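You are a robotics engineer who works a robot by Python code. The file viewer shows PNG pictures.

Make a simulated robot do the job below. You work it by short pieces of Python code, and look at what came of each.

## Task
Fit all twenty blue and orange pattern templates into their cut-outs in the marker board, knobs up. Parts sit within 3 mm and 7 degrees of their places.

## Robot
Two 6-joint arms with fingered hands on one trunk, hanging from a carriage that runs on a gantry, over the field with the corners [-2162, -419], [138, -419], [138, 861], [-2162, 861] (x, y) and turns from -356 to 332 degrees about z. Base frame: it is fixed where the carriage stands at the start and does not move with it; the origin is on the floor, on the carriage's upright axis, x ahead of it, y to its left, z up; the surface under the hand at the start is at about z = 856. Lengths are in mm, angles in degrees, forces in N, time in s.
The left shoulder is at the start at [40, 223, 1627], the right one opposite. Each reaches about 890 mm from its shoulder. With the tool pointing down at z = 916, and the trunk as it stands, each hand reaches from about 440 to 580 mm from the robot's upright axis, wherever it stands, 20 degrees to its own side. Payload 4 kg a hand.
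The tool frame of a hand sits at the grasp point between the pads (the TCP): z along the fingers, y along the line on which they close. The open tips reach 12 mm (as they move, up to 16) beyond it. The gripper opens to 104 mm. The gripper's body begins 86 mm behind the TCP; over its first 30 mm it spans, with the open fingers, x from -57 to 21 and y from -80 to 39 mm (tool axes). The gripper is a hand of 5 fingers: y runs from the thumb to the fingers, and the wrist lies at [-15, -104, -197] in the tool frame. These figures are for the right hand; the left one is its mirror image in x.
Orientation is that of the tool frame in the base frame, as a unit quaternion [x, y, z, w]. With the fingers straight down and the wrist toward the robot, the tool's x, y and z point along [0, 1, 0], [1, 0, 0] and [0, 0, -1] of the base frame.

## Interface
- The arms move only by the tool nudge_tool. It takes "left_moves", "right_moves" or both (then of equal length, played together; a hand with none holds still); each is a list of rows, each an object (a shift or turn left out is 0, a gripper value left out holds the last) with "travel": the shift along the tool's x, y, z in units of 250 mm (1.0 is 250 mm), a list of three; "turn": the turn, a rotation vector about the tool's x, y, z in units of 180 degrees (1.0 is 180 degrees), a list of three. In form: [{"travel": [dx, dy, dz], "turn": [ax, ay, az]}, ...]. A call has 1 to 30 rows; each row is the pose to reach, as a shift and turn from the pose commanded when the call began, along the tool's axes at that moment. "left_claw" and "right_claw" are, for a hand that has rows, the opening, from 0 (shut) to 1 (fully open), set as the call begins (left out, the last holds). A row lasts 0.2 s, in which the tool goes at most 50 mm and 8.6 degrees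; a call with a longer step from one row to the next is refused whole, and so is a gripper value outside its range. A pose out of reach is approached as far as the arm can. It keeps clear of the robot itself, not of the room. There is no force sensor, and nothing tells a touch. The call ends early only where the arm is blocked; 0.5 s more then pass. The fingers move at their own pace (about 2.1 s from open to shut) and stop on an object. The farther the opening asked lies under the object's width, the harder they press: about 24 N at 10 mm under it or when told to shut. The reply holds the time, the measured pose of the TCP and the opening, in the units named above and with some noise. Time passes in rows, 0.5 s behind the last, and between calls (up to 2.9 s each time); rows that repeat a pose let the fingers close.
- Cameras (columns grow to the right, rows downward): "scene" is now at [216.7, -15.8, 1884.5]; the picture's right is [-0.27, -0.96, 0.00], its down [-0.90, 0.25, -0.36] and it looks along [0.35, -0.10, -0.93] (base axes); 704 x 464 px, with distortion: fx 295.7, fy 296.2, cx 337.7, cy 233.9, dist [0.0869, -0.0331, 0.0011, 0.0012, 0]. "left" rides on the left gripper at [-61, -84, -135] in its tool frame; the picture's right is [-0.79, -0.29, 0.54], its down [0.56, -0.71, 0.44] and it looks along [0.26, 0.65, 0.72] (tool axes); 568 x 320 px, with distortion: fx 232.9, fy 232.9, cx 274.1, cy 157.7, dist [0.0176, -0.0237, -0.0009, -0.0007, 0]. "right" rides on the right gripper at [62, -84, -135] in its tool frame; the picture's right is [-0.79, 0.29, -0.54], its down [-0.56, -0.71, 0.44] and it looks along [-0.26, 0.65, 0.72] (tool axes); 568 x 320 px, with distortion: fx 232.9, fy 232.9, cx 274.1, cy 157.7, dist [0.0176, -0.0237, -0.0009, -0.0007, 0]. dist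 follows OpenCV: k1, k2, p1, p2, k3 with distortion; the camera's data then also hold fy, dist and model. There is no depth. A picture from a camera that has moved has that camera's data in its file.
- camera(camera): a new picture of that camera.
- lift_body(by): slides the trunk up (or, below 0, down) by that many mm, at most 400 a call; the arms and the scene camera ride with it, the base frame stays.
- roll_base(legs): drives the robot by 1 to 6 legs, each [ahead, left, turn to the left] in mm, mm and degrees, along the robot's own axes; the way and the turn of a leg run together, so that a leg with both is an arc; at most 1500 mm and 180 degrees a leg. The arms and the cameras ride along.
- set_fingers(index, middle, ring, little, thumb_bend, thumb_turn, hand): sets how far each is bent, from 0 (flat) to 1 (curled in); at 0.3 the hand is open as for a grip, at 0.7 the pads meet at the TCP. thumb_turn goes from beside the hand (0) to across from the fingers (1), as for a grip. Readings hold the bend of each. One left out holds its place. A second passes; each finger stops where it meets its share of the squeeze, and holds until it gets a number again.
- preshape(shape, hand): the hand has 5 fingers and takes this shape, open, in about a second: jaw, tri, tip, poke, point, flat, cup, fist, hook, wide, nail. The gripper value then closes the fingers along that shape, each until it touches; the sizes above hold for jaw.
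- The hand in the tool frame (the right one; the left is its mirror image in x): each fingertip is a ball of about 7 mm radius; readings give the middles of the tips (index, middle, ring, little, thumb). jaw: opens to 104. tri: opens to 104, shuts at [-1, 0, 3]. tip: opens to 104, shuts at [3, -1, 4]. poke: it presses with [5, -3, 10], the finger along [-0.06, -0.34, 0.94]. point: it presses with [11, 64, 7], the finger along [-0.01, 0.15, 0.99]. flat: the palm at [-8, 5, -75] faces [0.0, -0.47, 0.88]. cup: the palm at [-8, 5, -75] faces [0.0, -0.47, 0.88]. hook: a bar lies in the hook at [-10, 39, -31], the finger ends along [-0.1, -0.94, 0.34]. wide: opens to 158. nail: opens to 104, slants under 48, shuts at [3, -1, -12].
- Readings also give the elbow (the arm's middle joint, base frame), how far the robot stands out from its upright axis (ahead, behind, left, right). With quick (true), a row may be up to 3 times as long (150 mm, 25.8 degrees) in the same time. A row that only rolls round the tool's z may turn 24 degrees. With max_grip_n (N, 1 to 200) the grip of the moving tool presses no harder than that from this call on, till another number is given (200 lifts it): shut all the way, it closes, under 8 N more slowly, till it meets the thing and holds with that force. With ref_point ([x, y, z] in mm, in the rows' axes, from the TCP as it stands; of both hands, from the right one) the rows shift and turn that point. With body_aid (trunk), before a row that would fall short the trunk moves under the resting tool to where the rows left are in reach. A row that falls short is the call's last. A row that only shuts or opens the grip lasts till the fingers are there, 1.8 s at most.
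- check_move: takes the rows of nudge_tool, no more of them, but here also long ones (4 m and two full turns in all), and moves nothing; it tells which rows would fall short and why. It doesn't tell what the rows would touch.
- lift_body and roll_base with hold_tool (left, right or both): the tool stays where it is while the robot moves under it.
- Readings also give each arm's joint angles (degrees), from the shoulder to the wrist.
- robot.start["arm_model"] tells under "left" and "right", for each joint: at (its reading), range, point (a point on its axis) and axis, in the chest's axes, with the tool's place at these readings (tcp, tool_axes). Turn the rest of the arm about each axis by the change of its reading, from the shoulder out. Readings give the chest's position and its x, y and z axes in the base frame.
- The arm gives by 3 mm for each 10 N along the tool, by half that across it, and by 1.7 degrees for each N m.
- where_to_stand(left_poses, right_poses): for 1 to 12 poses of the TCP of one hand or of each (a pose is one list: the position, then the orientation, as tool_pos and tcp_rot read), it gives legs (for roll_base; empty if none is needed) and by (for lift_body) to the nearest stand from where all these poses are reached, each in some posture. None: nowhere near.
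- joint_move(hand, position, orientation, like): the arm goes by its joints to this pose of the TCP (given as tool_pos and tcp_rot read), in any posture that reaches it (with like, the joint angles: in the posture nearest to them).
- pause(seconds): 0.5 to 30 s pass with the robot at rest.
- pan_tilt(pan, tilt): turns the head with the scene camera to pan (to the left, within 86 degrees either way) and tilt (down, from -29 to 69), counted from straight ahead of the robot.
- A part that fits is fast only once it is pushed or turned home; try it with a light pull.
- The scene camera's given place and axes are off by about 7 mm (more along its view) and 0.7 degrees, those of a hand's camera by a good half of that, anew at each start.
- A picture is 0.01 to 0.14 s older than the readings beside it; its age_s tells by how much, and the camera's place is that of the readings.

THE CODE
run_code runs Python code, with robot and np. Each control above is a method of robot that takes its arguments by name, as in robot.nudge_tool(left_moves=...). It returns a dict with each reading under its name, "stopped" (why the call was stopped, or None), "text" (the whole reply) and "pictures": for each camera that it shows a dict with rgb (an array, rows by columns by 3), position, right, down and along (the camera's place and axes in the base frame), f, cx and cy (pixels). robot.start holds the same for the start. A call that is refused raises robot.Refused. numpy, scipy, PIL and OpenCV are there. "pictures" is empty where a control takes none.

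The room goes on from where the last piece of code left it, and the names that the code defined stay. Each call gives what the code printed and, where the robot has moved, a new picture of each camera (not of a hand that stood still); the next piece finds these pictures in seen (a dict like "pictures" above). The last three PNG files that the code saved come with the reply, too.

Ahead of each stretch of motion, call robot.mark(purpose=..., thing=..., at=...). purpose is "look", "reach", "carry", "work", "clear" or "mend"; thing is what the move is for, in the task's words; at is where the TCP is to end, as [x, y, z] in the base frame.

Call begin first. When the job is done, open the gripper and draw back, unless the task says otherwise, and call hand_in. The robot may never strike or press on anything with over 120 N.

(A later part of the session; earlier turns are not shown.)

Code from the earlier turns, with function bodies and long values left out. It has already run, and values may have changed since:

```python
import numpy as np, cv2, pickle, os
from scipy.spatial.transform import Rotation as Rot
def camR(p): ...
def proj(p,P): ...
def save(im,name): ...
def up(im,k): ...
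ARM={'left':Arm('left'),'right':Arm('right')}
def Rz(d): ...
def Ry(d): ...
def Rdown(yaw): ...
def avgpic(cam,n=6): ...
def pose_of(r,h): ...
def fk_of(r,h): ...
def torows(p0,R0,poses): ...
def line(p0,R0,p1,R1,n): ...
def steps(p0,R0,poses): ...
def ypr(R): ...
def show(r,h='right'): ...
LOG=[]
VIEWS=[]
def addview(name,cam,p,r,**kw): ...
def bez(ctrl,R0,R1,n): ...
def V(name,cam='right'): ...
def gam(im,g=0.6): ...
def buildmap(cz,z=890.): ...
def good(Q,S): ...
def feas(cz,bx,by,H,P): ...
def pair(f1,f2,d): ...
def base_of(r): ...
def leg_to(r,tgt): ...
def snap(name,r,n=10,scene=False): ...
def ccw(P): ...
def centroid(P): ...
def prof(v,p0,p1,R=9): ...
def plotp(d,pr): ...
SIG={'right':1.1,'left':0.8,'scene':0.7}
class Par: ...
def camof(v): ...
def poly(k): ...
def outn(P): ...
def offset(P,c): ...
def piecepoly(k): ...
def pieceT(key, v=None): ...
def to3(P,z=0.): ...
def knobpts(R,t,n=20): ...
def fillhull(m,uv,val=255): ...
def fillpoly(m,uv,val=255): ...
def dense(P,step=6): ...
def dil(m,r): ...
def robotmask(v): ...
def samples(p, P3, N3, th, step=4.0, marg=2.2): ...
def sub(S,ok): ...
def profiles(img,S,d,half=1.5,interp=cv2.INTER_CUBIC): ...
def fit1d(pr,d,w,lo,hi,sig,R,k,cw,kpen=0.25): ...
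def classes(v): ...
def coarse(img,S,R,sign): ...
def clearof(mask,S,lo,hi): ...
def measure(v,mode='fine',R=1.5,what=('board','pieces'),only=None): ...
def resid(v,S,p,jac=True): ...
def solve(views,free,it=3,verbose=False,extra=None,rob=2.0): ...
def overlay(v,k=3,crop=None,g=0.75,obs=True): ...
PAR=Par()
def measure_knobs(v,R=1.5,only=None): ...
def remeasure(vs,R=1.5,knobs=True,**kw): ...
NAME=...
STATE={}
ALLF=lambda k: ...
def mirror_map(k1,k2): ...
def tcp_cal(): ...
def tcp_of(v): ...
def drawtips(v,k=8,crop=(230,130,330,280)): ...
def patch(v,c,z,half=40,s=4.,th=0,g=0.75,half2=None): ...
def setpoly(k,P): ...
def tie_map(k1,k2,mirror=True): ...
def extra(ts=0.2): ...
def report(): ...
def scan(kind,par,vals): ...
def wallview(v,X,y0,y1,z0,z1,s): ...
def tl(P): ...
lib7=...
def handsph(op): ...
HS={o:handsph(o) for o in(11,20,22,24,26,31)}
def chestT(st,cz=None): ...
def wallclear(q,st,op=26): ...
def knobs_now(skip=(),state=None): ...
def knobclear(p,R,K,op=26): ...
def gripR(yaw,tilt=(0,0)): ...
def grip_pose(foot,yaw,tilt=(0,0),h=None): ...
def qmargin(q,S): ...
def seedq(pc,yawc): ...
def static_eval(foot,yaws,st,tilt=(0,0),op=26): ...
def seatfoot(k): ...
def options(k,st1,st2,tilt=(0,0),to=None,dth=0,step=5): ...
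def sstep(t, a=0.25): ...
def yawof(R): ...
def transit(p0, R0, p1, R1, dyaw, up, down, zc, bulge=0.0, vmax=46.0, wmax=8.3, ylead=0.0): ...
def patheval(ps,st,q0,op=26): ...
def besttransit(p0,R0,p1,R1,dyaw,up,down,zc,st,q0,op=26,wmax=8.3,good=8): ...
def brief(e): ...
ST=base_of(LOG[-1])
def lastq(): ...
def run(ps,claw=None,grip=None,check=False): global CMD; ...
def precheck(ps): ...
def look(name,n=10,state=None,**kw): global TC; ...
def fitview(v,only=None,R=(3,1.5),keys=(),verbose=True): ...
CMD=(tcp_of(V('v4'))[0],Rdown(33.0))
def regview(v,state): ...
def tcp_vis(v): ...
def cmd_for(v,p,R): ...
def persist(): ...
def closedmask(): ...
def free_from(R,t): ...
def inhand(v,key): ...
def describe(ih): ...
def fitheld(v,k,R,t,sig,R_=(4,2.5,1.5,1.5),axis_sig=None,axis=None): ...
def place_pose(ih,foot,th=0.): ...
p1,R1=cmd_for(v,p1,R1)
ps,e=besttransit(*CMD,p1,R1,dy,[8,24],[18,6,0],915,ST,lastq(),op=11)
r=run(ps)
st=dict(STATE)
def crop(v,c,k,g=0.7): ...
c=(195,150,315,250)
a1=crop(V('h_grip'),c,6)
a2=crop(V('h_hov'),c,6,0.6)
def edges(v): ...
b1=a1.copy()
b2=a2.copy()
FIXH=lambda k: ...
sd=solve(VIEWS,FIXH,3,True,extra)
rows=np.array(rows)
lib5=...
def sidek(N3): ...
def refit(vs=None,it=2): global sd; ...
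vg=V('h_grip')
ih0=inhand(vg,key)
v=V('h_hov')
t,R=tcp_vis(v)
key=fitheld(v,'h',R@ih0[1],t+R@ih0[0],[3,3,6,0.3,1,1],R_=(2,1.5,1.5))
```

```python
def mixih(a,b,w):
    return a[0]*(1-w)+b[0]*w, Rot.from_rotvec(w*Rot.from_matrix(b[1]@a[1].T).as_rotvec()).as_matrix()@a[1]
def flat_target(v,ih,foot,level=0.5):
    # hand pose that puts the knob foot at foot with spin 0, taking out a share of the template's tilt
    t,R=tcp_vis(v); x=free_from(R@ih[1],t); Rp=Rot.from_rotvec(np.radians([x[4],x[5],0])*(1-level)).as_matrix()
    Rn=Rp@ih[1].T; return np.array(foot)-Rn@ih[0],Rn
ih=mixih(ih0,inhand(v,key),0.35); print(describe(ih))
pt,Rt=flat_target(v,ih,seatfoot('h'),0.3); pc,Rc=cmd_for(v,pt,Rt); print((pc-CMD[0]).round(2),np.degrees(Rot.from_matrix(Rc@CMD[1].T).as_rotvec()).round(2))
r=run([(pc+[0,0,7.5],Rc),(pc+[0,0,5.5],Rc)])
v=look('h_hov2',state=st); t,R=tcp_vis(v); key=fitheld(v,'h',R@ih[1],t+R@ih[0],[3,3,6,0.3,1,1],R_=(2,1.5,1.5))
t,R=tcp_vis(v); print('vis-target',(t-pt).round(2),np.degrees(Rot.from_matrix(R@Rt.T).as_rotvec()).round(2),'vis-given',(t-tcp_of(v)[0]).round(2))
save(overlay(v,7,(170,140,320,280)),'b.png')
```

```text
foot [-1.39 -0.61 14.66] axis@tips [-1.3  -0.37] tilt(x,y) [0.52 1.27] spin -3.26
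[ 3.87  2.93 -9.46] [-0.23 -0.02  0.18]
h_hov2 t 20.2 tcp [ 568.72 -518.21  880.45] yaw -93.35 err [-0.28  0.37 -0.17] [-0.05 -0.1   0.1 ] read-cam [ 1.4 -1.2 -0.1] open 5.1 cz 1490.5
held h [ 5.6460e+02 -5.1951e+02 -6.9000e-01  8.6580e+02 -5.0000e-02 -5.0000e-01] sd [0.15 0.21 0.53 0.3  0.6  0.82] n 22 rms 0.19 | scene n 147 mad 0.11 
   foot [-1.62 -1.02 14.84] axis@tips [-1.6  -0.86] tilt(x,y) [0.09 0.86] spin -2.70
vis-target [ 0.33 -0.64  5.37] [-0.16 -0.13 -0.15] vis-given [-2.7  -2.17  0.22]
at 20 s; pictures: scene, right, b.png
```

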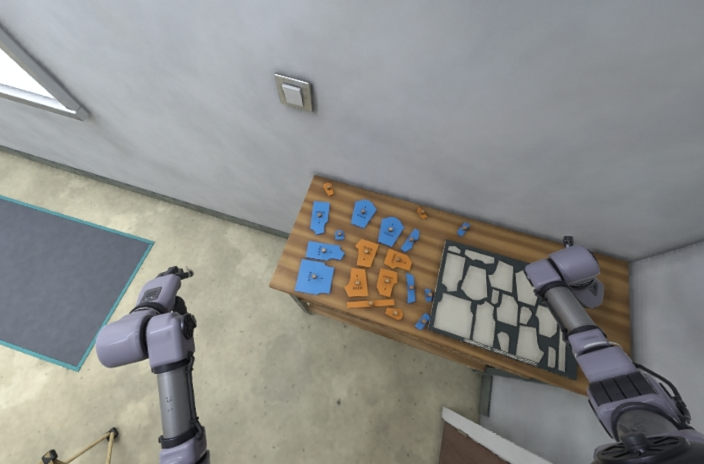

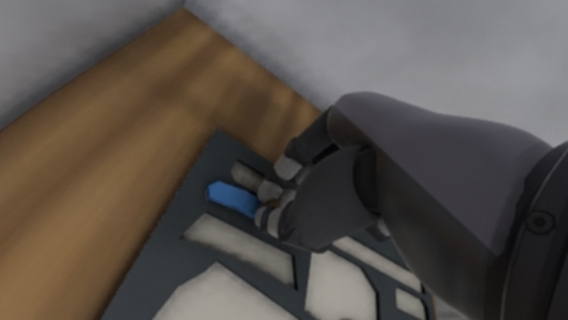

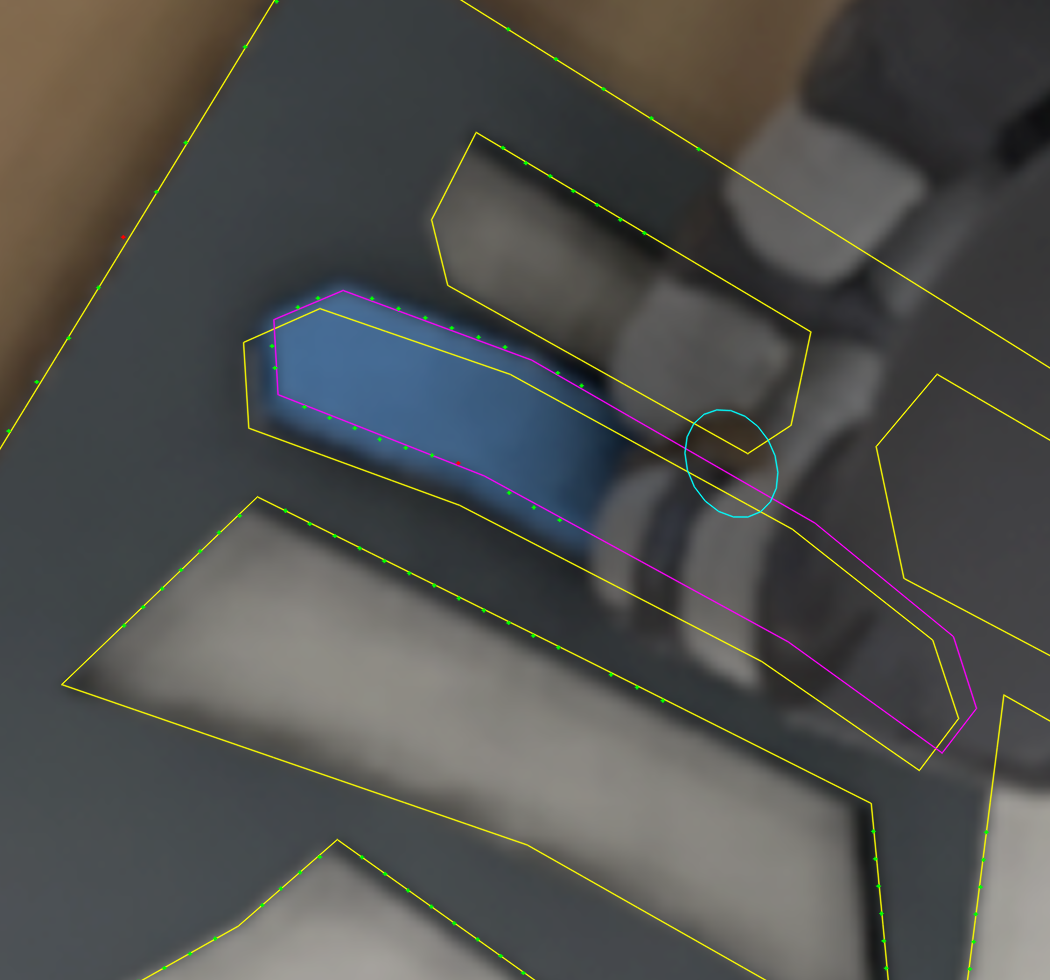

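```python
ih=mixih(ih0,inhand(v,key),0.45)
pt,Rt=flat_target(v,ih,seatfoot('h'),0.3); pc,Rc=cmd_for(v,pt,Rt); print((pc-CMD[0]).round(2),np.degrees(Rot.from_matrix(Rc@CMD[1].T).as_rotvec()).round(2))
ihh=inhand(v,key)
r=run([(pc+[0,0,4.5],Rc),(pc+[0,0,1.5],Rc),(pc+[0,0,-0.8],Rc)]); print(r['right_fingertips'])
v=look('h_in',state=st); t,R=tcp_vis(v); key=fitheld(v,'h',R@ihh[1],t+R@ihh[0],[3,3,6,0.5,1,1],R_=(2,1.5,1.5))
t,R=tcp_vis(v); print('vis-target',(t-pt).round(2),np.degrees(Rot.from_matrix(R@Rt.T).as_rotvec()).round(2),'vis-given',(t-tcp_of(v)[0]).round(2),seatfoot('h'))
save(np.hstack([overlay(v,6,(190,140,310,280)),crop(v,(190,140,310,280),6,0.6)]),'b.png')
```

```text
[-0.26  0.63 -5.29] [-0.01  0.06  0.26]
[[6.3, 8.0, 3.8], [-10.5, 8.3, 3.4], [-26.5, -4.0, -66.1], [-42.5, -6.6, -71.1], [0.1, -10.7, 1.8]]
h_in t 21.1 tcp [ 567.75 -518.52  875.46] yaw -93.39 err [-0.99 -0.57  0.93] [-0.2  -0.11 -0.2 ] read-cam [ 1.7 -0.3  1.2] open 5.1 cz 1490.6
held h [ 5.6463e+02 -5.2055e+02  1.3600e+00  8.6053e+02  3.5000e-01 -5.6000e-01] sd [0.54 0.52 1.57 0.49 0.96 0.98] n 7 rms 0.39 | scene n 143 mad 0.09 
   foot [-1.55  0.16 15.37] axis@tips [-1.54  0.44] tilt(x,y) [0.03 1.43] spin -4.73
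vis-target [ 0.29 -0.44  0.53] [-0.15 -0.03 -0.25] vis-given [-1.7  -1.67  0.45] [ 564.43256293 -519.24850784  860.62775089]
at 21 s; pictures: scene, right, b.png
```

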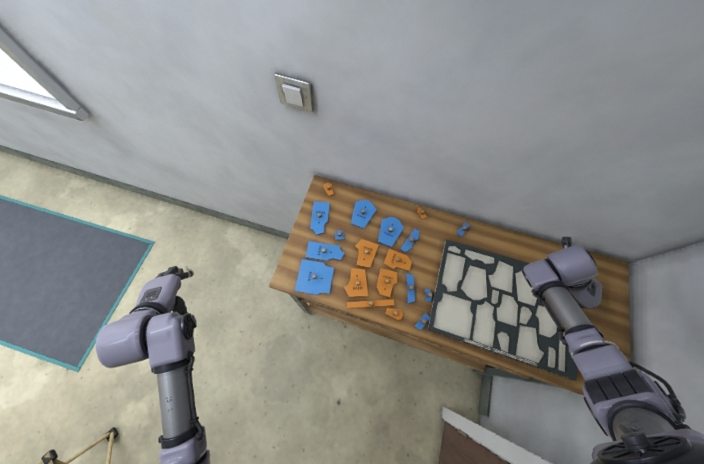

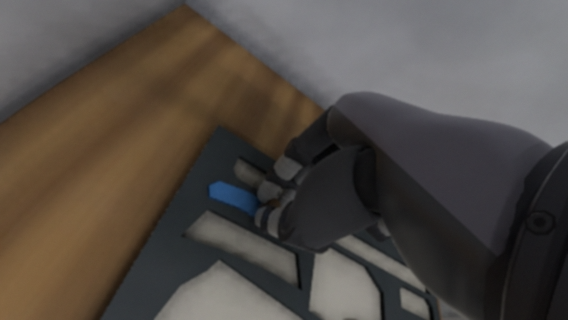

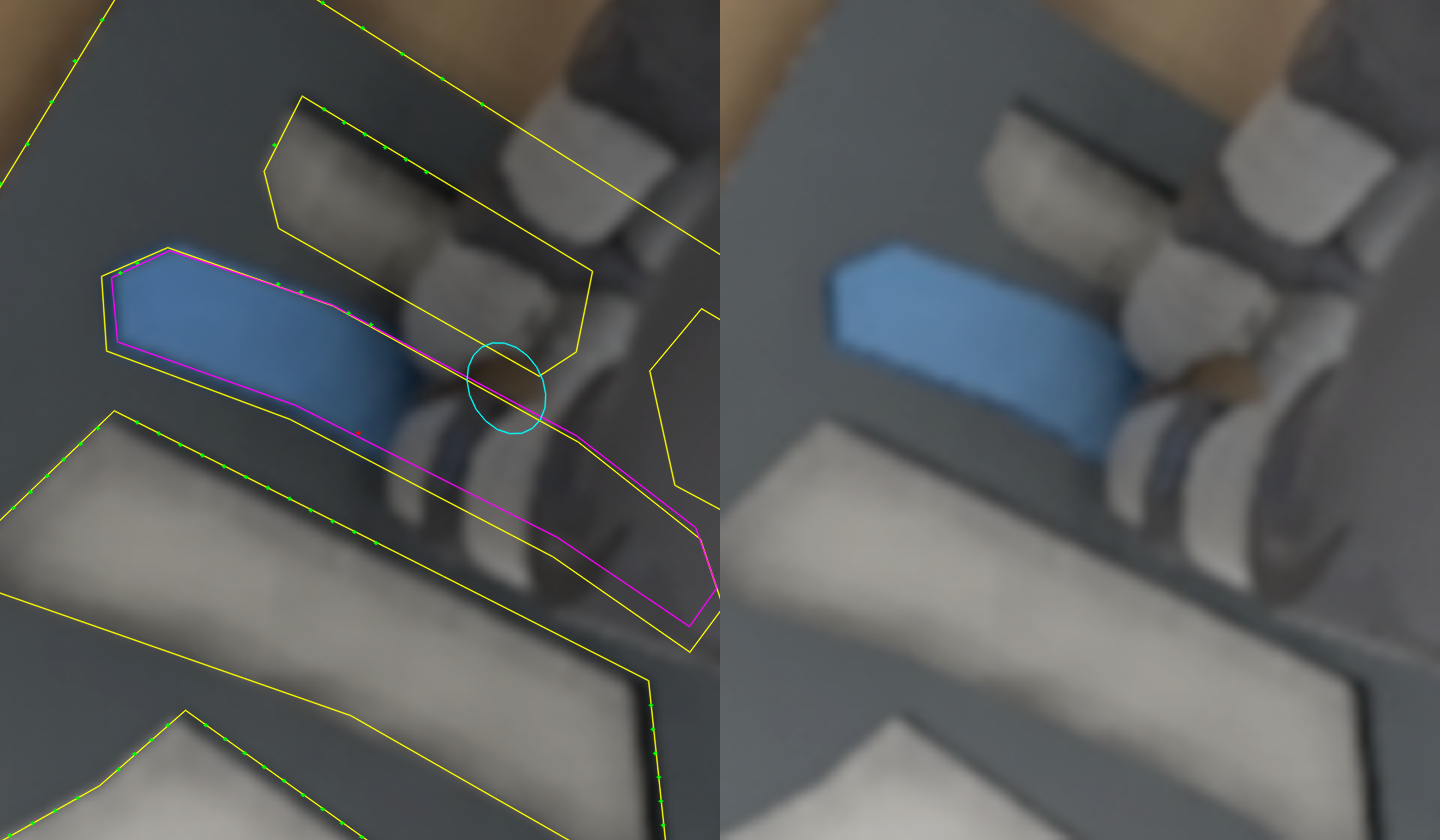

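```python
PAR.add('depth',3.2,1); PAR.add('zs',PAR['zb']+0.9,0.4)
KT=np.array([-1.4,-0.3,4.0]); KGRIP=9.6
def toolcam():
    v=V('h_in'); p=camof(v); t,R=tcp_vis(v); q=dict(p); q['position']=R.T@(p['position']-t)
    for a in('right','down','along'): q[a]=R.T@p[a]
    return q
TCAM=toolcam(); CM=dil(closedmask(),2)
def visq(k,yaw_rel,tilt=(0,0)):
    # yaw_rel: hand yaw with the template at spin 0 -> worst outline error (mm, 1 sd) of the in-hand fit
    p,R=grip_pose(np.zeros(3),yaw_rel,tilt); P=piecepoly(k); n,_=outn(P); X=(to3(P)-p)@R
    S=samples(TCAM,X,to3(n)@R,R.T@np.array([0,0,4.])); S=sub(S,clearof(CM,S,-3,4)); W=S['X']@R.T+p; N=S['N3']@R.T
    J=np.stack([N[:,0],N[:,1],np.cross(W,N)[:,2]],1)*S['sc'][:,None]/0.4
    C=np.linalg.inv(J.T@J+np.diag([1/0.35**2,1/0.35**2,1/0.1**2])); e=[]
    for x in P: Jx=np.array([[1,0,-x[1]],[0,1,x[0]]]); e.append(np.sqrt(np.linalg.eigvalsh(Jx@C@Jx.T)[-1]))
    return round(float(max(e)),2),len(J)
for k in 'iakjmrtgo': print(k,round(PAR[STATE[k]][2]),[(y,)+visq(k,y-PAR[STATE[k]][2]) for y in range(-90,121,15)])
for tl_ in[(0,0),(8,0),(-8,0),(12,0),(-12,0),(0,7),(0,-7),(-8,7),(-8,-7),(8,7),(8,-7)]:
    o=options('i',ST,ST,tl_); print(tl_,[(x[0],x[1],x[5],visq('i',x[1]-PAR[STATE['i']][2],tl_)) for x in o[:4]])
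```

```text
i -22 [(-90, 0.78, 8), (-75, 0.89, 7), (-60, 0.67, 7), (-45, 0.49, 7), (-30, 0.54, 8), (-15, 0.72, 10), (0, 0.56, 13), (15, 0.56, 12), (30, 0.64, 11), (45, 0.72, 10), (60, 0.75, 10), (75, 0.73, 9), (90, 0.75, 8), (105, 0.34, 10), (120, 0.26, 11)]
a -74 [(-90, 0.76, 6), (-75, 0.78, 6), (-60, 0.78, 6), (-45, 0.81, 5), (-30, 0.83, 4), (-15, 1.24, 2), (0, 2.0, 0), (15, 2.0, 0), (30, 0.81, 3), (45, 0.78, 5), (60, 0.76, 6), (75, 0.76, 7), (90, 0.79, 6), (105, 0.87, 5), (120, 0.92, 4)]
k 225 [(-90, 0.69, 8), (-75, 0.76, 8), (-60, 0.79, 7), (-45, 0.82, 6), (-30, 0.86, 5), (-15, 0.86, 6), (0, 1.15, 3), (15, 1.17, 2), (30, 0.87, 2), (45, 0.86, 3), (60, 0.73, 7), (75, 0.67, 9), (90, 0.65, 10), (105, 0.71, 9), (120, 0.76, 8)]
j 19 [(-90, 0.89, 6), (-75, 0.89, 6), (-60, 0.87, 6), (-45, 0.87, 6), (-30, 0.91, 6), (-15, 0.93, 6), (0, 0.42, 10), (15, 0.46, 8), (30, 0.58, 7), (45, 0.67, 7), (60, 0.72, 7), (75, 0.46, 8), (90, 0.43, 10), (105, 0.43, 9), (120, 0.59, 7)]
m 48 [(-90, 0.82, 12), (-75, 0.86, 11), (-60, 0.88, 11), (-45, 1.01, 9), (-30, 1.05, 8), (-15, 0.28, 11), (0, 0.24, 13), (15, 0.24, 15), (30, 0.26, 19), (45, 0.33, 16), (60, 0.43, 15), (75, 0.46, 15), (90, 0.54, 13), (105, 0.61, 13), (120, 0.62, 13)]
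r -103 [(-90, 0.33, 16), (-75, 0.4, 16), (-60, 0.42, 15), (-45, 0.5, 13), (-30, 0.57, 13), (-15, 0.61, 13), (0, 0.65, 11), (15, 0.58, 12), (30, 0.59, 11), (45, 0.33, 13), (60, 0.25, 18), (75, 0.56, 14), (90, 0.68, 13), (105, 0.76, 13), (120, 0.8, 13)]
t -28 [(-90, 0.71, 9), (-75, 0.33, 10), (-60, 0.25, 12), (-45, 0.43, 8), (-30, 0.75, 7), (-15, 0.73, 9), (0, 0.58, 12), (15, 0.58, 12), (30, 0.68, 12), (45, 0.75, 11), (60, 0.77, 10), (75, 0.78, 8), (90, 0.89, 7), (105, 0.63, 8), (120, 0.35, 9)]
g 16 [(-90, 0.46, 25), (-75, 0.5, 24), (-60, 0.23, 26), (-45, 0.16, 32), (-30, 0.14, 36), (-15, 0.15, 34), (0, 0.19, 29), (15, 0.51, 24), (30, 0.46, 25), (45, 0.43, 26), (60, 0.42, 26), (75, 0.42, 27), (90, 0.49, 25), (105, 0.51, 25), (120, 0.52, 23)]
o -68 [(-90, 0.22, 58), (-75, 0.18, 49), (-60, 0.29, 50), (-45, 0.27, 51), (-30, 0.26, 50), (-15, 0.27, 48), (0, 0.29, 46), (15, 0.31, 45), (30, 0.16, 49), (45, 0.11, 59), (60, 0.11, 68), (75, 0.11, 67), (90, 0.22, 58), (105, 0.18, 49), (120, 0.29, 50)]
(0, 0) [(9.1, -60.0, 9.0, (0.67, 7)), (6.4, -55.0, 6.0, (0.35, 9)), (4.0, -50.0, 4.0, (0.36, 9))]
(8, 0) [(16.4, -65.0, 16.0, (0.68, 6)), (13.2, -70.0, 13.0, (0.92, 6)), (11.7, -60.0, 13.0, (0.69, 6)), (7.1, -55.0, 10.0, (0.34, 8))]
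(-8, 0) []
(12, 0) [(15.4, -70.0, 22.0, (0.91, 6)), (15.1, -75.0, 15.0, (0.91, 6)), (10.1, -65.0, 19.0, (0.68, 6)), (7.3, -80.0, 7.0, (0.88, 7))]
(-12, 0) []
(0, 7) [(4.2, -55.0, 4.0, (0.35, 9))]
(0, -7) [(11.3, -60.0, 11.0, (0.69, 7)), (10.2, -65.0, 10.0, (0.65, 8)), (9.0, -55.0, 9.0, (0.37, 8)), (6.9, -50.0, 7.0, (0.37, 8))]
(-8, 7) []
(-8, -7) [(5.6, -60.0, 6.0, (0.39, 10)), (4.6, -55.0, 5.0, (0.39, 9))]
(8, 7) [(14.0, -65.0, 14.0, (0.67, 6)), (10.7, -60.0, 11.0, (0.65, 7)), (8.4, -70.0, 8.0, (0.91, 6)), (7.6, -55.0, 8.0, (0.34, 8))]
(8, -7) [(17.3, -70.0, 17.0, (0.93, 6)), (14.4, -65.0, 19.0, (0.66, 7)), (7.8, -75.0, 8.0, (0.9, 7)), (7.6, -60.0, 16.0, (0.7, 6))]
at 21 s; pictures: none, as the robot has not moved
```

```python
lib11 = r'''
def boardclear(p,R,op=26):
    H=HS[op]; X=p+H[:,:3]@R.T; B=poly('BOARD'); lo,hi=B.min(0),B.max(0)
    d=np.maximum(np.maximum(lo-X[:,:2],X[:,:2]-hi),0); dz=np.maximum(X[:,2]-PAR['zb'][0],0)
    return (np.sqrt((d**2).sum(1)+dz**2)-H[:,3]).min()
_look=look
def look(name,n=10,state=None,**kw):
    v=_look(name,n,state,cmd=(CMD[0].copy(),CMD[1].copy()),epoch=EPOCH,**kw); return v
def offmodel(R):
    vs=[v for v in VIEWS if 'cmd' in v and not v['name'].endswith('_in') and len(v['obs'])]
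    eps=sorted({v['epoch'] for v in vs}|{EPOCH}); A_=[];b=[]
    for v in vs:
        row=np.zeros((3,3+3*len(eps))); row[:,:3]=v['cmd'][1]; j=3+3*eps.index(v['epoch']); row[:,j:j+3]=np.eye(3); A_.append(row); b.append(tcp_vis(v)[0]-v['cmd'][0])
    A_=np.vstack(A_);b=np.concatenate(b); x=np.linalg.solve(A_.T@A_+np.diag([0.1,0.1,3]+[0.02]*(3*len(eps))),A_.T@b); j=3+3*eps.index(EPOCH)
    return R@x[:3]+x[j:j+3]
def wrapto(d,ref=0): return (d-ref+180)%360-180+ref
def plan_pick(k,yaw,tilt,op=24,release=True,hover=0,zc=903,h=None):
    foot=pieceT(STATE[k])[1]; pg,Rg=grip_pose(foot,yaw,tilt,h); pc=pg-offmodel(Rg)+[0,0,hover]
    dy=(yaw-ST[2])-wrapto(yawof(CMD[1])-ST[2],-30)
    ps,e=besttransit(*CMD,pc,Rg,dy,[10,24] if release else [],[26,10,2,0] if not hover else [8,0],zc,ST,lastq(),op=op)
    K=knobs_now((k,)); Kc=K[np.linalg.norm(K[:,:2]-CMD[0][:2],axis=1)>8]
    print(k,NAME[k],'dyaw',round(dy),brief(e),'knobs %.1f'%min(knobclear(p,R,Kc,op) for p,R in ps),'board %.1f'%boardclear(pg,Rg,op),'vis',visq(k,yaw-PAR[STATE[k]][2],tilt))
    if release: ps=[CMD]+ps
    return dict(k=k,yaw=yaw,tilt=tilt,op=op,ps=ps,e=e,pg=pg,release=release,h=h)
def do_pick(J,prev=None):
    k=J['k']; ps=J['ps']; precheck(ps); assert J['e']['score']>0
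    if J['release']:
        robot.mark(purpose='clear',thing=NAME[prev]+' template',at=[float(x) for x in ps[2][0].round()]) if False else None
    robot.mark(purpose='reach',thing=NAME[k]+' template',at=[float(x) for x in J['pg'].round()])
    run(ps,claw=J['op']/104.)
    return see_at(J)
def see_at(J,tag='_at'):
    k=J['k']; v=look(k+tag); v['mask']=closedmask()|robotmask(v); vk=('view',v['name'],'right')
    for R_ in(4,2.5): remeasure([v],R_,knobs=False); solve([v],lambda kk:kk==vk,3,rob=6.)
    old=PAR[STATE[k]].copy(); refit([v],2); fitview(v,R=(1.5,))
    foot=pieceT(STATE[k])[1]; J['pg'],J['Rg']=grip_pose(foot,J['yaw'],J['tilt'],J['h']); t,R=tcp_vis(v)
    print('template moved by',(PAR[STATE[k]]-old).round(2),'hand off by (tool)',(R.T@(t-J['pg'])).round(2),'vis-given',(t-tcp_of(v)[0]).round(2)); J['v']=v
    return v
def do_grip(J,force=10):
    k=J['k']; v=J['v']; pc,Rc=cmd_for(v,J['pg'],J['Rg']); d=np.linalg.norm(pc-CMD[0])
    r=run([(pc,CMD[1])]*3 if d>0.9 else [CMD],claw=0.0,grip=force)
    T=np.array(r['right_fingertips'])[[0,1,4]]; print('tips',T.tolist(),'open',r['right_opening'])
    Rm,f=pieceT(STATE[k]); st={j:x for j,x in STATE.items() if j!=k}; v=look(k+'_grip',state=st)
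    PAR.v['view',v['name'],'right'][:]=PAR['view',J['v']['name'],'right']
    key=fitheld(v,k,Rm,f,[3,3,8,0.2,0.7,0.7],axis_sig=1.0); J['ih0']=inhand(v,key); J['vg']=v; J['th']=PAR[STATE[k]][2]+wrapto(PAR[key][2]-PAR[STATE[k]][2])
    print('   shift on closing',(PAR[key][:2]-f[:2]).round(2),'spin %.1f'%(J['th']-PAR[STATE[k]][2])); J['st']=st
    return v
def plan_carry(J,dy_ref,hover=7.5,zc=915,up=(8,24)):
    k=J['k']; ih=J['ih0']; p1,R1=flat_target(J['vg'],ih,seatfoot(k),0.0); t,Rv=tcp_vis(J['vg'])
    x=free_from(Rv@ih[1],t); R1=Rz(-x[2])@CMD[1]; p1=seatfoot(k)-Rz(-x[2])@Rv@ih[0]; J['pt']=p1; p1=p1-offmodel(R1)+[0,0,hover]
    dy=wrapto(-x[2],dy_ref); ps,e=besttransit(*CMD,p1,R1,dy,list(up),[19,6,0],zc,ST,lastq(),op=11)
    K=knobs_now((k,)); print(k,'dyaw',round(dy,1),'to yaw',round(yawof(R1)),brief(e),'knobs at seat %.1f'%knobclear(J['pt'],R1,K,22)); J['ps']=ps; J['e']=e
def see_held(J,tag,sig=(3,3,6,0.3,1.2,1.2),R_=(2.5,1.5,1.5),ih=None):
    k=J['k']; v=look(k+tag,state=J['st']); v['mask']=closedmask(); vk=('view',v['name'],'right'); ih=ih or J['ih0']
    C=camR(v); PAR.v[vk][3:]=C.T@(CMD[0]+offmodel(CMD[1])-tcp_of(v)[0])
    t,R=tcp_vis(v); key=('free',k,v['name']); PAR.add(key,free_from(R@ih[1],t+R@ih[0])); v['state'][k]=key
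    for RR in(4,2.5):
        remeasure([v],RR,knobs=False,only=list(J['st'])); solve([v],lambda kk:kk==vk,3,rob=6.); t,R=tcp_vis(v); PAR.v[key][:]=free_from(R@ih[1],t+R@ih[0])
    remeasure([v],1.5,only=list(J['st'])); refit(None,1); t,R=tcp_vis(v)
    key=fitheld(v,k,R@ih[1],t+R@ih[0],list(sig),R_=R_); J['v']=v; J['ih']=inhand(v,key); J['key']=key
    x=PAR[key]; print('   off seat: xy',(x[:2]-seatfoot(k)[:2]).round(2),'spin %.2f'%x[2],'height %.2f'%(x[3]-PAR['zs'][0]),'tilt',x[4:].round(1),'| vis-cmd',(tcp_vis(v)[0]-CMD[0]).round(2))
    return v
def do_carry(J):
    precheck(J['ps']); assert J['e']['score']>0
    robot.mark(purpose='carry',thing=NAME[J['k']]+' template',at=[float(x) for x in J['pt'].round()])
    r=run(J['ps']); print('tips',np.array(r['right_fingertips'])[[0,1,4]].tolist())
    return see_held(J,'_hov')
def do_insert(J,w=0.5,level=0.5,press=0.8,bias=(0,0,0),tag='_in'):
    k=J['k']; v=J['v']; ih=mixih(J['ih0'],J['ih'],w); pt,Rt=flat_target(v,ih,seatfoot(k)+[bias[0],bias[1],0],level)
    if bias[2]: f=seatfoot(k); pt=f+Rz(bias[2])@(pt-f); Rt=Rz(bias[2])@Rt
    pc,Rc=cmd_for(v,pt,Rt); h0=CMD[0][2]-pc[2]
    print('correction',(pc-CMD[0]).round(2),np.degrees(Rot.from_matrix(Rc@CMD[1].T).as_rotvec()).round(2))
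    r=run([(pc+[0,0,max(h0-1.2,5.5)],Rc),(pc+[0,0,4.3],Rc),(pc+[0,0,2],Rc),(pc+[0,0,-press],Rc)]); print('tips',np.array(r['right_fingertips'])[[0,1,4]].tolist())
    v=look(k+tag,state=J['st']); vk=('view',v['name'],'right'); C=camR(v); PAR.v[vk][3:]=C.T@(pt-tcp_of(v)[0]); v['mask']=closedmask()
    key=('seat',k,len(VIEWS)); PAR.add(key,np.r_[seatfoot(k)[:2],0],[1.5,1.5,3]); v['state'][k]=key
    fitview(v,only=list(J['st']),R=(2.5,1.5),verbose=False); t,R=tcp_vis(v); base=v['obs']
    for RR in(3,2,1.5):
        v['obs']=measure(v,'fine',RR,what=('pieces',),only=[k])
        if v['obs']: s=solve([v],lambda kk:kk==key,3)
    n=sum(len(S['E']) for S in v['obs']); v['obs']=base+v['obs']; x=PAR[key].copy(); J['seat']=key; J['v']=v; J['pt']=pt
    print('hand over target',(t-pt).round(2),'| as seated: xy',(x[:2]-seatfoot(k)[:2]).round(2),'spin %.2f'%x[2],'n',n,'gap %.2f'%mingap(k,x))
    return v
def mingap(k,x):
    P=piecepoly(k)@Rz(x[2])[:2,:2].T+x[:2]; Q=poly(k).astype(np.float32)
    return min(cv2.pointPolygonTest(Q,(float(a),float(b)),True) for a,b in dense(P,3))
def seated(k,x=None):
    key=('seat',k,'end'); PAR.add(key,np.r_[seatfoot(k)[:2],0] if x is None else x,[1,1,2]); STATE[k]=key; persist()
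def pic(v,name='a.png',c=(130,110,330,300),k=4):
    save(np.hstack([overlay(v,k,c),crop(v,c,k,0.65)]),name)
'''
EPOCH=0
open('lib11.py','w').write(lib11); exec(lib11)
for n,c_ in[('h_pre',[609.31,-150.83,890.42]),('h_at',[610.27,-152.64,871.09]),('h_hov',[565.13,-521.51,884.58]),('h_hov2',[569.0,-518.58,880.62])]:
    V(n)['cmd']=(np.array(c_),Rdown(yawof(tcp_of(V(n))[1]))); V(n)['epoch']=0
V('h_in')['mask']=closedmask()
KGRIP=8.7
seated('h')
print(offmodel(Rdown(-55)))
J=plan_pick('i',-56,(2,-7),op=22)
print(np.array([np.r_[p,yawof(R)] for p,R in J['ps']]).round(0))
print([ (x[0],x[1],x[5],x[7]) for x in options('i',ST,ST,(2,-7))])
```

```text
[-1.93339113 -1.6890367  -0.12239582]
i blue cuff (1) dyaw 37 {'score': 9.1, 'm': 31.3, 'w': 9.1, 'dq': 7.5, 'n': 14, 'b': (0, 0)} knobs 96.4 board 36.1 vis (0.71, 6)
[[ 569. -518.  875.  -93.]
 [ 569. -518.  885.  -93.]
 [ 569. -518.  899.  -93.]
 [ 573. -508.  902.  -92.]
 [ 584. -480.  903.  -88.]
 [ 602. -438.  903.  -83.]
 [ 619. -396.  903.  -77.]
 [ 636. -354.  903.  -72.]
 [ 654. -311.  903.  -67.]
 [ 671. -270.  903.  -61.]
 [ 683. -241.  901.  -57.]
 [ 686. -231.  894.  -56.]
 [ 686. -231.  878.  -56.]
 [ 686. -231.  870.  -56.]
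 [ 686. -231.  868.  -56.]]
[(3.2, -50.0, 8.0, 1.7), (-0.5, -55.0, 10.0, -0.2), (-6.7, -60.0, 12.0, -2.2), (-12.7, -65.0, 14.0, -4.2), (-18.2, -70.0, 4.0, -6.1)]
at 21 s; pictures: none, as the robot has not moved
```

```python
HS.update({o:handsph(o) for o in(5,14,15,16,17,18,19)})
lib7=lib7.replace("knobclear(*grip_pose(f1,yaws[i],tilt),K,24),knobclear(*grip_pose(f2,yaws[i]+d,tilt),K,22))","knobclear(*grip_pose(f1,yaws[i],tilt),K,19),knobclear(*grip_pose(f2,yaws[i]+d,tilt),K,19),boardclear(*grip_pose(f1,yaws[i],tilt),19)*2)").replace("static_eval(foot,yaws,st,tilt=(0,0),op=26)","static_eval(foot,yaws,st,tilt=(0,0),op=19)").replace("KT=np.array([-1.2,1.5,4.0]); KGRIP=9.3","KT=np.array([-1.4,-0.3,4.0]); KGRIP=8.7").replace("for o in(11,20,22,24,26,31)","for o in range(5,32)")
open('lib7.py','w').write(lib7); exec(lib7)
lib11=lib11.replace("knobclear(J['pt'],R1,K,22)","knobclear(J['pt'],R1,K,19)").replace("_look=look\n","").replace("op=24,release","op=19,release"); open('lib11.py','w').write(lib11); exec(lib11)
print([ (x[0],x[1],x[5],x[7]) for x in options('i',ST,ST,(2,-7))])
J=plan_pick('i',-51,(2,-7),op=19)
assert J['e']['w']>6
v=do_pick(J,'h'); pic(v)
```

```text
[(3.2, -50.0, 9.0, 1.7), (-0.9, -55.0, 11.0, -0.3), (-6.6, -60.0, 13.0, -2.2), (-12.1, -65.0, 14.0, -4.0), (-17.0, -70.0, 4.0, -5.7)]
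i blue cuff (1) dyaw 42 {'score': 7.6, 'm': 33.9, 'w': 7.6, 'dq': 7.5, 'n': 14, 'b': (0, 0)} knobs 99.6 board 35.0 vis (0.36, 8)
i_at t 25.4 tcp [ 688.29 -231.31  869.64] yaw -51.21 err [ 2.   -0.06  1.23] [-0.07 -0.28  0.06] read-cam [ 0.9  0.1 -0.2] open 21.3 cz 1490.6
n 6589 mad px 0.104
n 63 mad px 0.12
template moved by [ 0.42  0.32 -0.31] hand off by (tool) [ 3.32  0.79 -2.43] vis-given [-0.63  0.38  0.99]
at 25 s; pictures: scene, right, a.png
```

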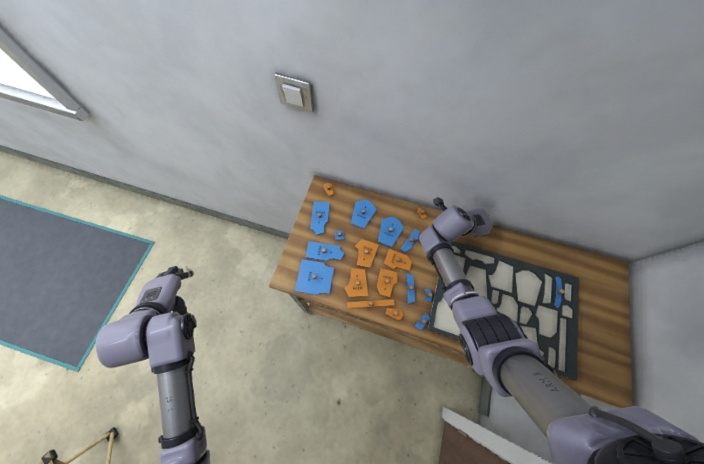

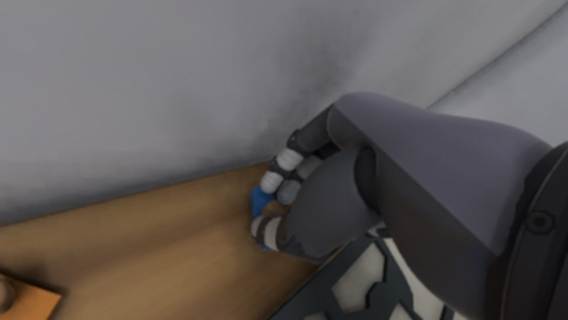

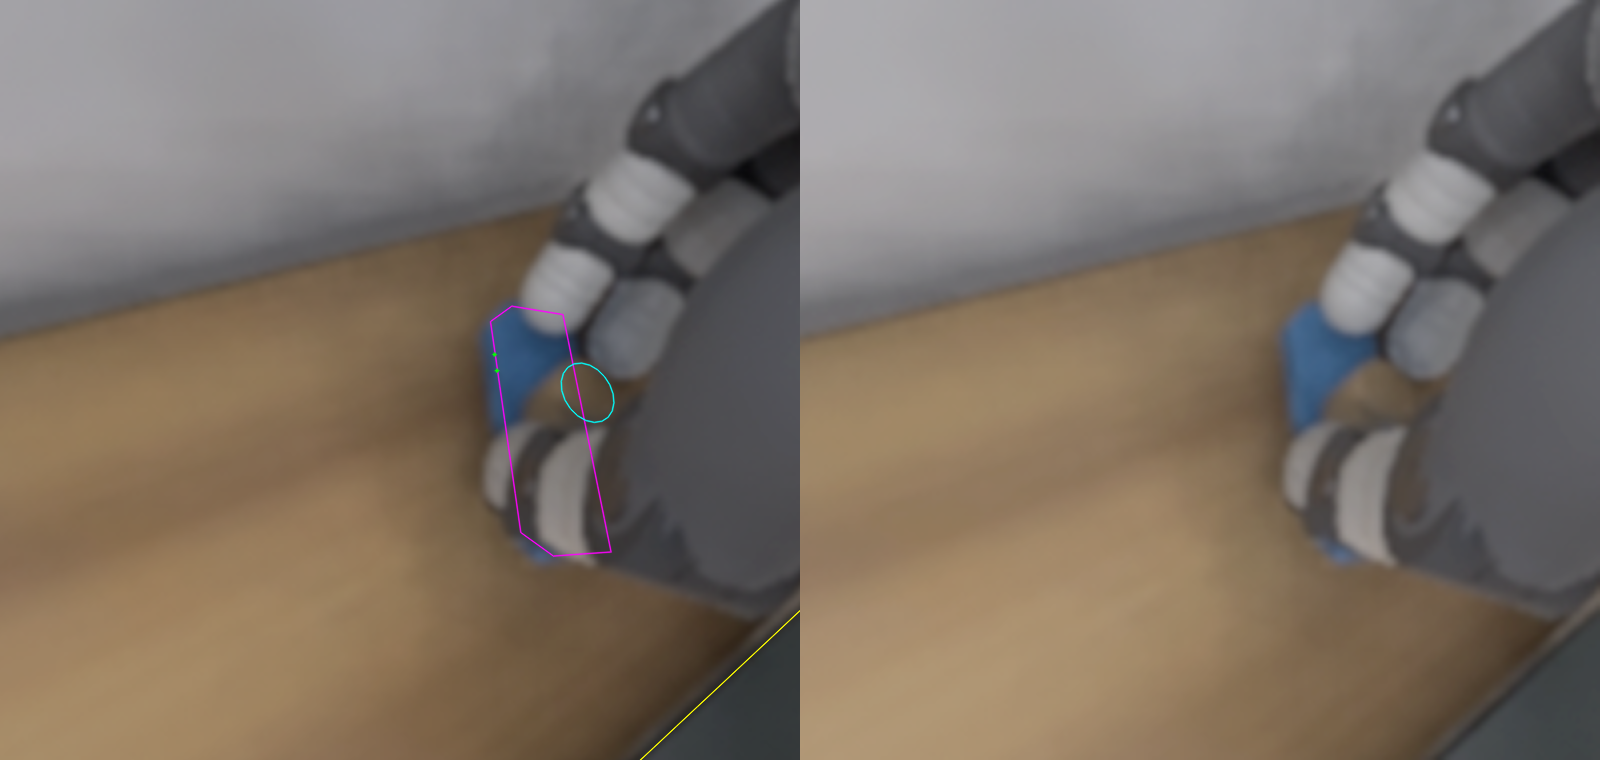

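```python
print(LOG[-1]['text']); show(LOG[-1]); print(CMD[0],J['pg'],tcp_vis(v)[0]); print(PAR['cam','right'],PAR['zt'],PAR['zb'])
save(overlay(v,2.5),'a.png'); save(drawtips(v,8,(225,135,325,275)),'b.png')
```

```text
t: 25.4
left_tool_pos: [217.8, 433.8, 992.3]
left_tcp_rot: [0.477, 0.879, -0.001, 0.0]
left_opening: 103.8
left_shape: jaw
left_bend: [0.3, 0.3, 0.3, 0.3, 0.3, 0.98]
left_fingertips: [[-11.7, 57.9, 2.6], [10.0, 58.9, 4.1], [31.1, 59.2, 0.0], [55.0, 55.1, -18.0], [0.3, -59.7, 2.2]]
left_joint angles: [-9.3, 6.2, 0.0, 112.5, 4.7, -66.1, 2.6]
left_elbow: [-108.6, 178.9, 1147.0]
right_tool_pos: [689.2, -231.2, 869.4]
right_tcp_rot: [0.941, 0.332, 0.039, 0.053]
right_opening: 21.3
right_shape: tri
right_bend: [0.63, 0.63, 0.95, 0.96, 0.62, 1.0]
right_fingertips: [[6.7, 16.8, 3.8], [-10.1, 17.3, 2.5], [-25.8, -6.8, -55.5], [-42.1, -8.9, -62.0], [-0.8, -17.3, 3.5]]
right_joint angles: [14.3, 12.6, 0.0, 48.3, -36.8, -59.5, 100.8]
right_elbow: [307.8, -215.0, 1174.5]
right joints allow a turn about the tool's z of: [40.0, -140.0]
trunk travel left (down, up): [-663.0, 137.0]
robot x, y, heading: [23.4, -51.5, 33.1]
stands out: [521.0, 94.0, 360.0, 570.0]
chest position: [20.3, -49.0, 1490.6]
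chest axes: [[0.8384, 0.545, 0.0001], [-0.545, 0.8384, -0.0001], [-0.0002, 0.0, 1.0]]
head pan, tilt: [-15.6, 68.8]
t 25.4 stopped None right pos [ 689.2 -231.2  869.4] ypr [-51.27  -7.22   2.21] | fk [ 688.2 -230.   870.3] [-51.19  -7.14   2.16] | open 21.3 q [14.3, 12.6, 0.0, 48.3, -36.8, -59.5, 100.8]
[ 686.29504395 -231.24673548  868.41379209] [ 684.86554083 -232.59317539  868.00234063] [ 687.6650256  -230.93097295  870.62902046]
[ 4.35291800e-03  6.20705183e-04  4.24711739e-03  3.79003166e-01
  1.38801130e+00 -2.10149394e+00] [851.07467925] [859.85444534]
at 25 s; pictures: a.png, b.png
```

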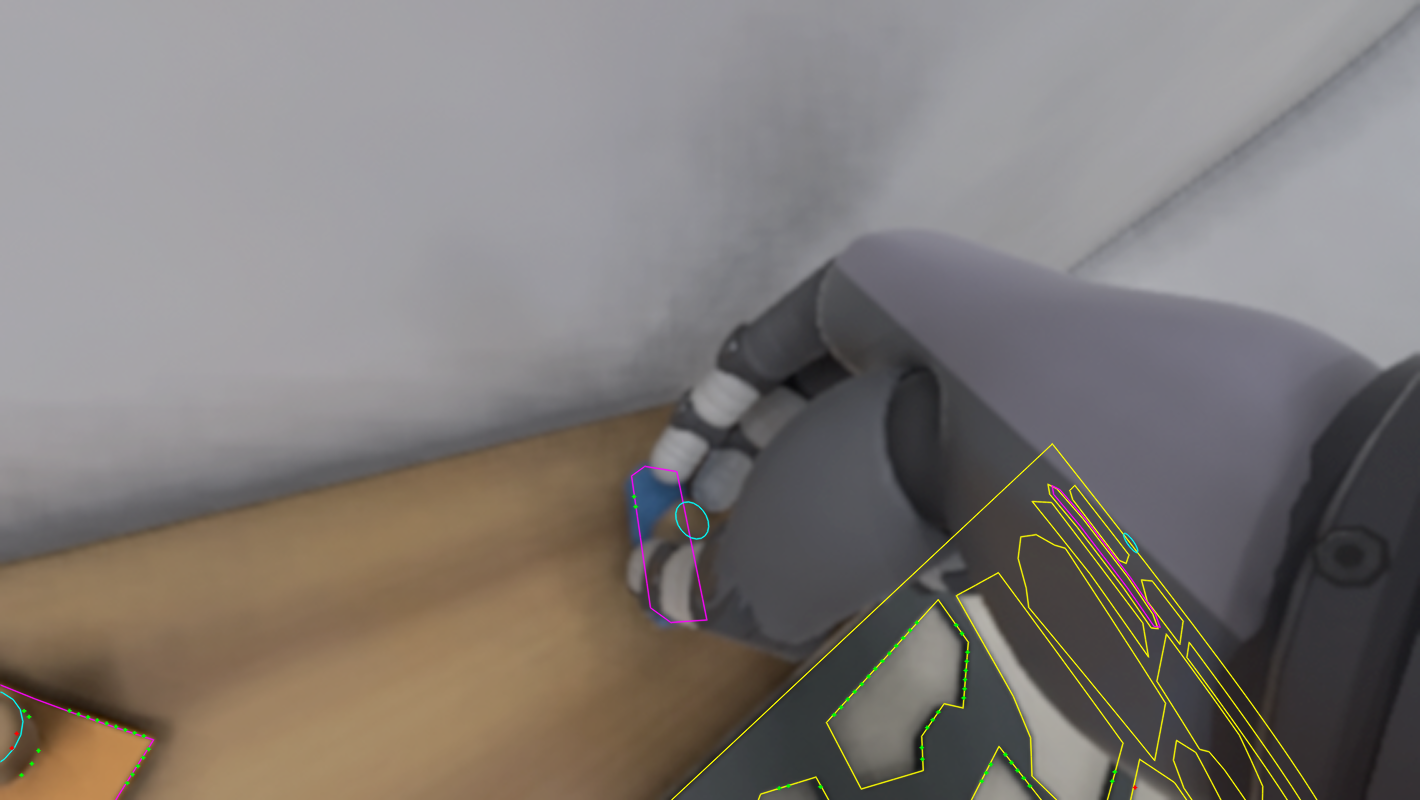

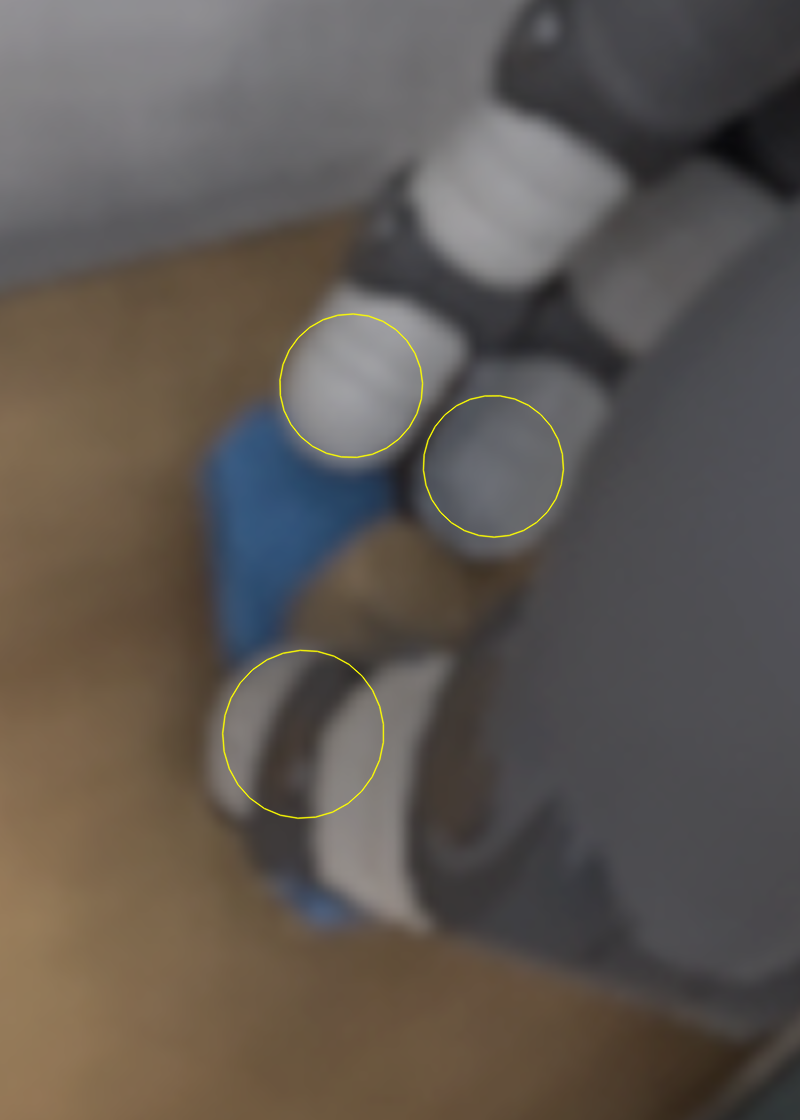

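```python
pc,Rc=cmd_for(v,J['pg'],J['Rg']); print((pc-CMD[0]).round(2))
r=run([(pc+[0,0,0.4],CMD[1])]*1)
v=see_at(J,'_at2'); show(LOG[-1]); print(np.array(r['right_fingertips'])[[0,1,4]].tolist(),(tcp_vis(v)[0]-CMD[0]).round(2))
pic(v)
```

```text
[-2.8  -1.66 -2.63]
i_at2 t 26.0 tcp [ 686.82 -231.49  870.65] yaw -51.20 err [3.32 1.42 4.46] [ 0.09 -0.32  0.09] read-cam [-1.1 -0.   0.8] open 18.5 cz 1489.5
n 6657 mad px 0.104
n 69 mad px 0.074
template moved by [ 0.03 -0.04 -0.13] hand off by (tool) [ 2.1   0.53 -2.75] vis-given [-0.27 -0.03  0.2 ]
t 26.0 stopped None right pos [ 685.7 -231.5  871.4] ypr [-51.18  -7.08   2.49] | fk [ 688.3 -231.8  869.7] [-51.17  -7.08   2.38] | open 18.5 q [13.7, 12.7, 0.0, 49.2, -36.5, -59.6, 100.7]
[[6.7, 16.8, 3.8], [-10.1, 17.3, 2.5], [1.1, -15.8, 3.3]] [3.06 1.39 4.66]
at 26 s; pictures: scene, a.png
```

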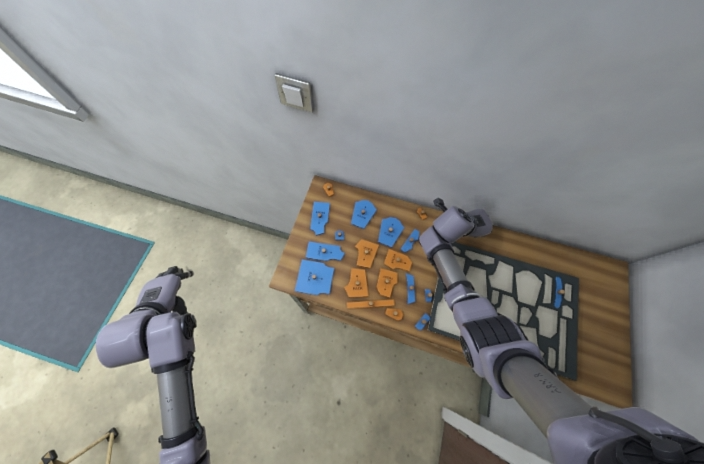

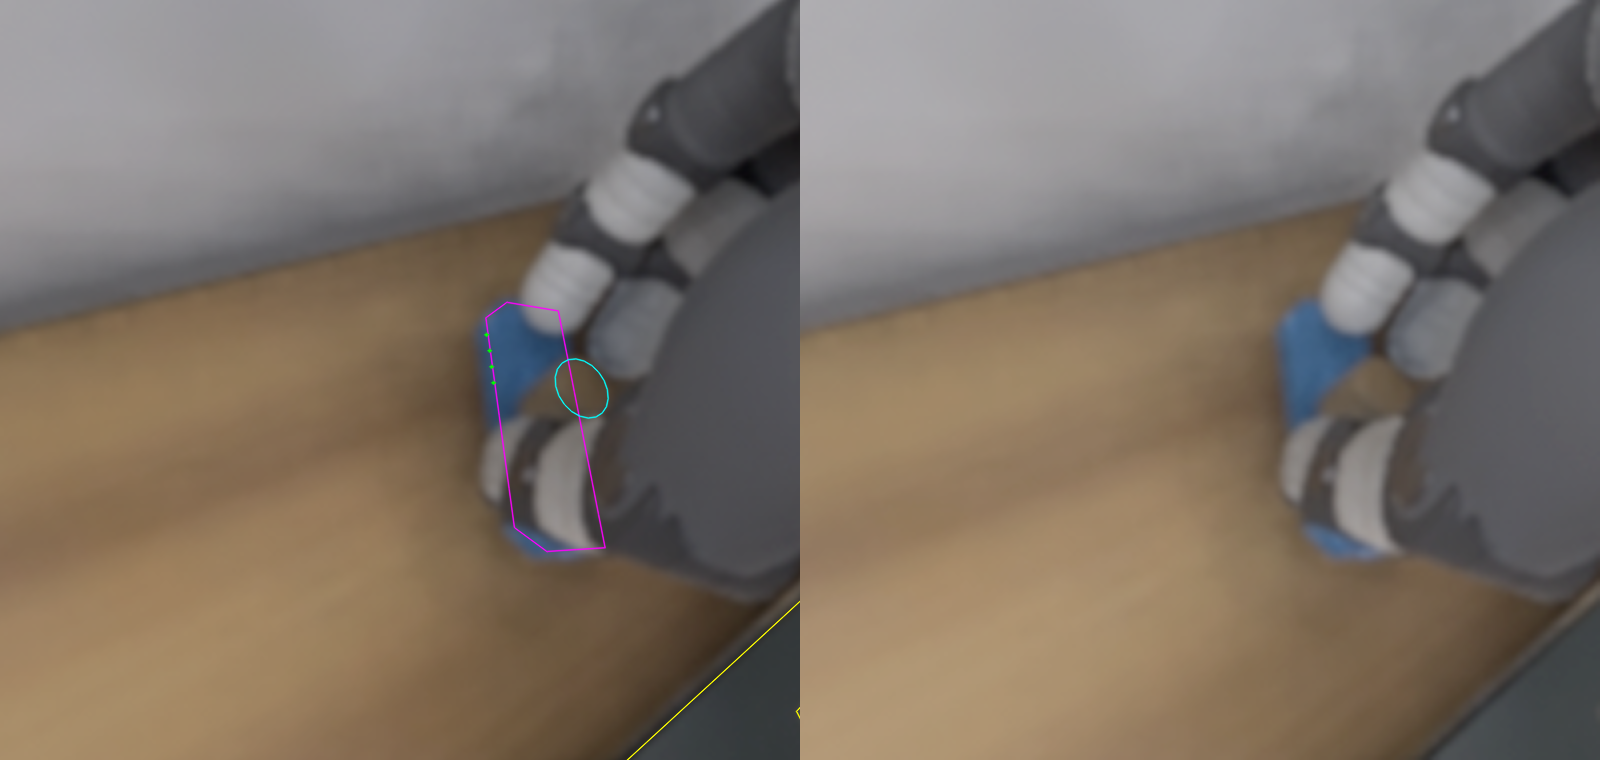

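```python
def drawtips2(v,h,k,c):
    im=up(gam(v['rgb'],0.7),k).copy(); p=camof(v)
    t,R=tcp_vis(v) if h=='right' else pose_of(v['read'],'left')
    if h=='left': t=(t+fk_of(v['read'],'left')[0])/2
    for i in range(5):
        P=t+R@np.array(v['read'][h+'_fingertips'][i]); u=P-p['position']; u/=np.linalg.norm(u)
        e1=np.cross(u,[0,0,1]); e1/=np.linalg.norm(e1); e2=np.cross(u,e1); a=np.linspace(0,2*np.pi,30)
        uv=(proj(p,P+7*(np.cos(a)[:,None]*e1+np.sin(a)[:,None]*e2))+0.5)*k-0.5
        cv2.polylines(im,[(uv*16).astype(np.int32)],True,(255,255,0),1,cv2.LINE_AA,4)
    return im[c[1]*k:c[3]*k,c[0]*k:c[2]*k]
save(np.hstack([drawtips2(V('start'),'right',5,(215,115,335,320)),drawtips2(V('v1','left'),'left',5,(205,115,335,320))]),'a.png')
c,C=chestT(ST); q,n=ARM['right'].ik(C.T@(CMD[0]-c),C.T@CMD[1],lastq()); print(q.round(2),lastq(),(lastq()-q).round(2))
for n in('h_at','h_in','i_at','i_at2'):
    w=V(n); t,R=tcp_vis(w); print(n,t.round(2),'table top',PAR['zt']+4,'board',PAR['zb'],np.array(w['read']['right_fingertips'])[[0,1,4]].tolist(),[round(float((t+R@np.array(x))[2]),1) for x in np.array(w['read']['right_fingertips'])[[0,1,4]]])
p,_=avgpic('scene',4); save(up(gam(p['rgb'][180:270,400:510],0.7),10),'b.png')
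```

```text
[ 13.63  12.64  48.65 -36.63 -59.42 100.93] [ 13.7  12.7  49.2 -36.5 -59.6 100.7] [ 0.07  0.06  0.55  0.13 -0.18 -0.23]
h_at [ 608.99 -152.23  870.53] table top [855.0433263] board [859.76256743] [[7.4, 19.9, 4.7], [-9.6, 19.8, 3.8], [0.3, -21.1, 2.1]] [865.9, 866.7, 868.4]
h_in [ 567.22 -519.46  875.67] table top [855.0433263] board [859.76256743] [[6.3, 8.0, 3.8], [-10.5, 8.3, 3.4], [0.1, -10.7, 1.8]] [872.1, 872.3, 873.7]
i_at [ 687.79 -231.02  870.57] table top [855.0433263] board [859.76256743] [[6.7, 16.8, 3.8], [-10.1, 17.3, 2.5], [-0.8, -17.3, 3.5]] [869.2, 869.9, 864.9]
i_at2 [ 686.55 -231.51  870.85] table top [855.0433263] board [859.76256743] [[6.7, 16.8, 3.8], [-10.1, 17.3, 2.5], [1.1, -15.8, 3.3]] [869.4, 870.1, 865.7]
at 26 s; pictures: a.png, b.png
```

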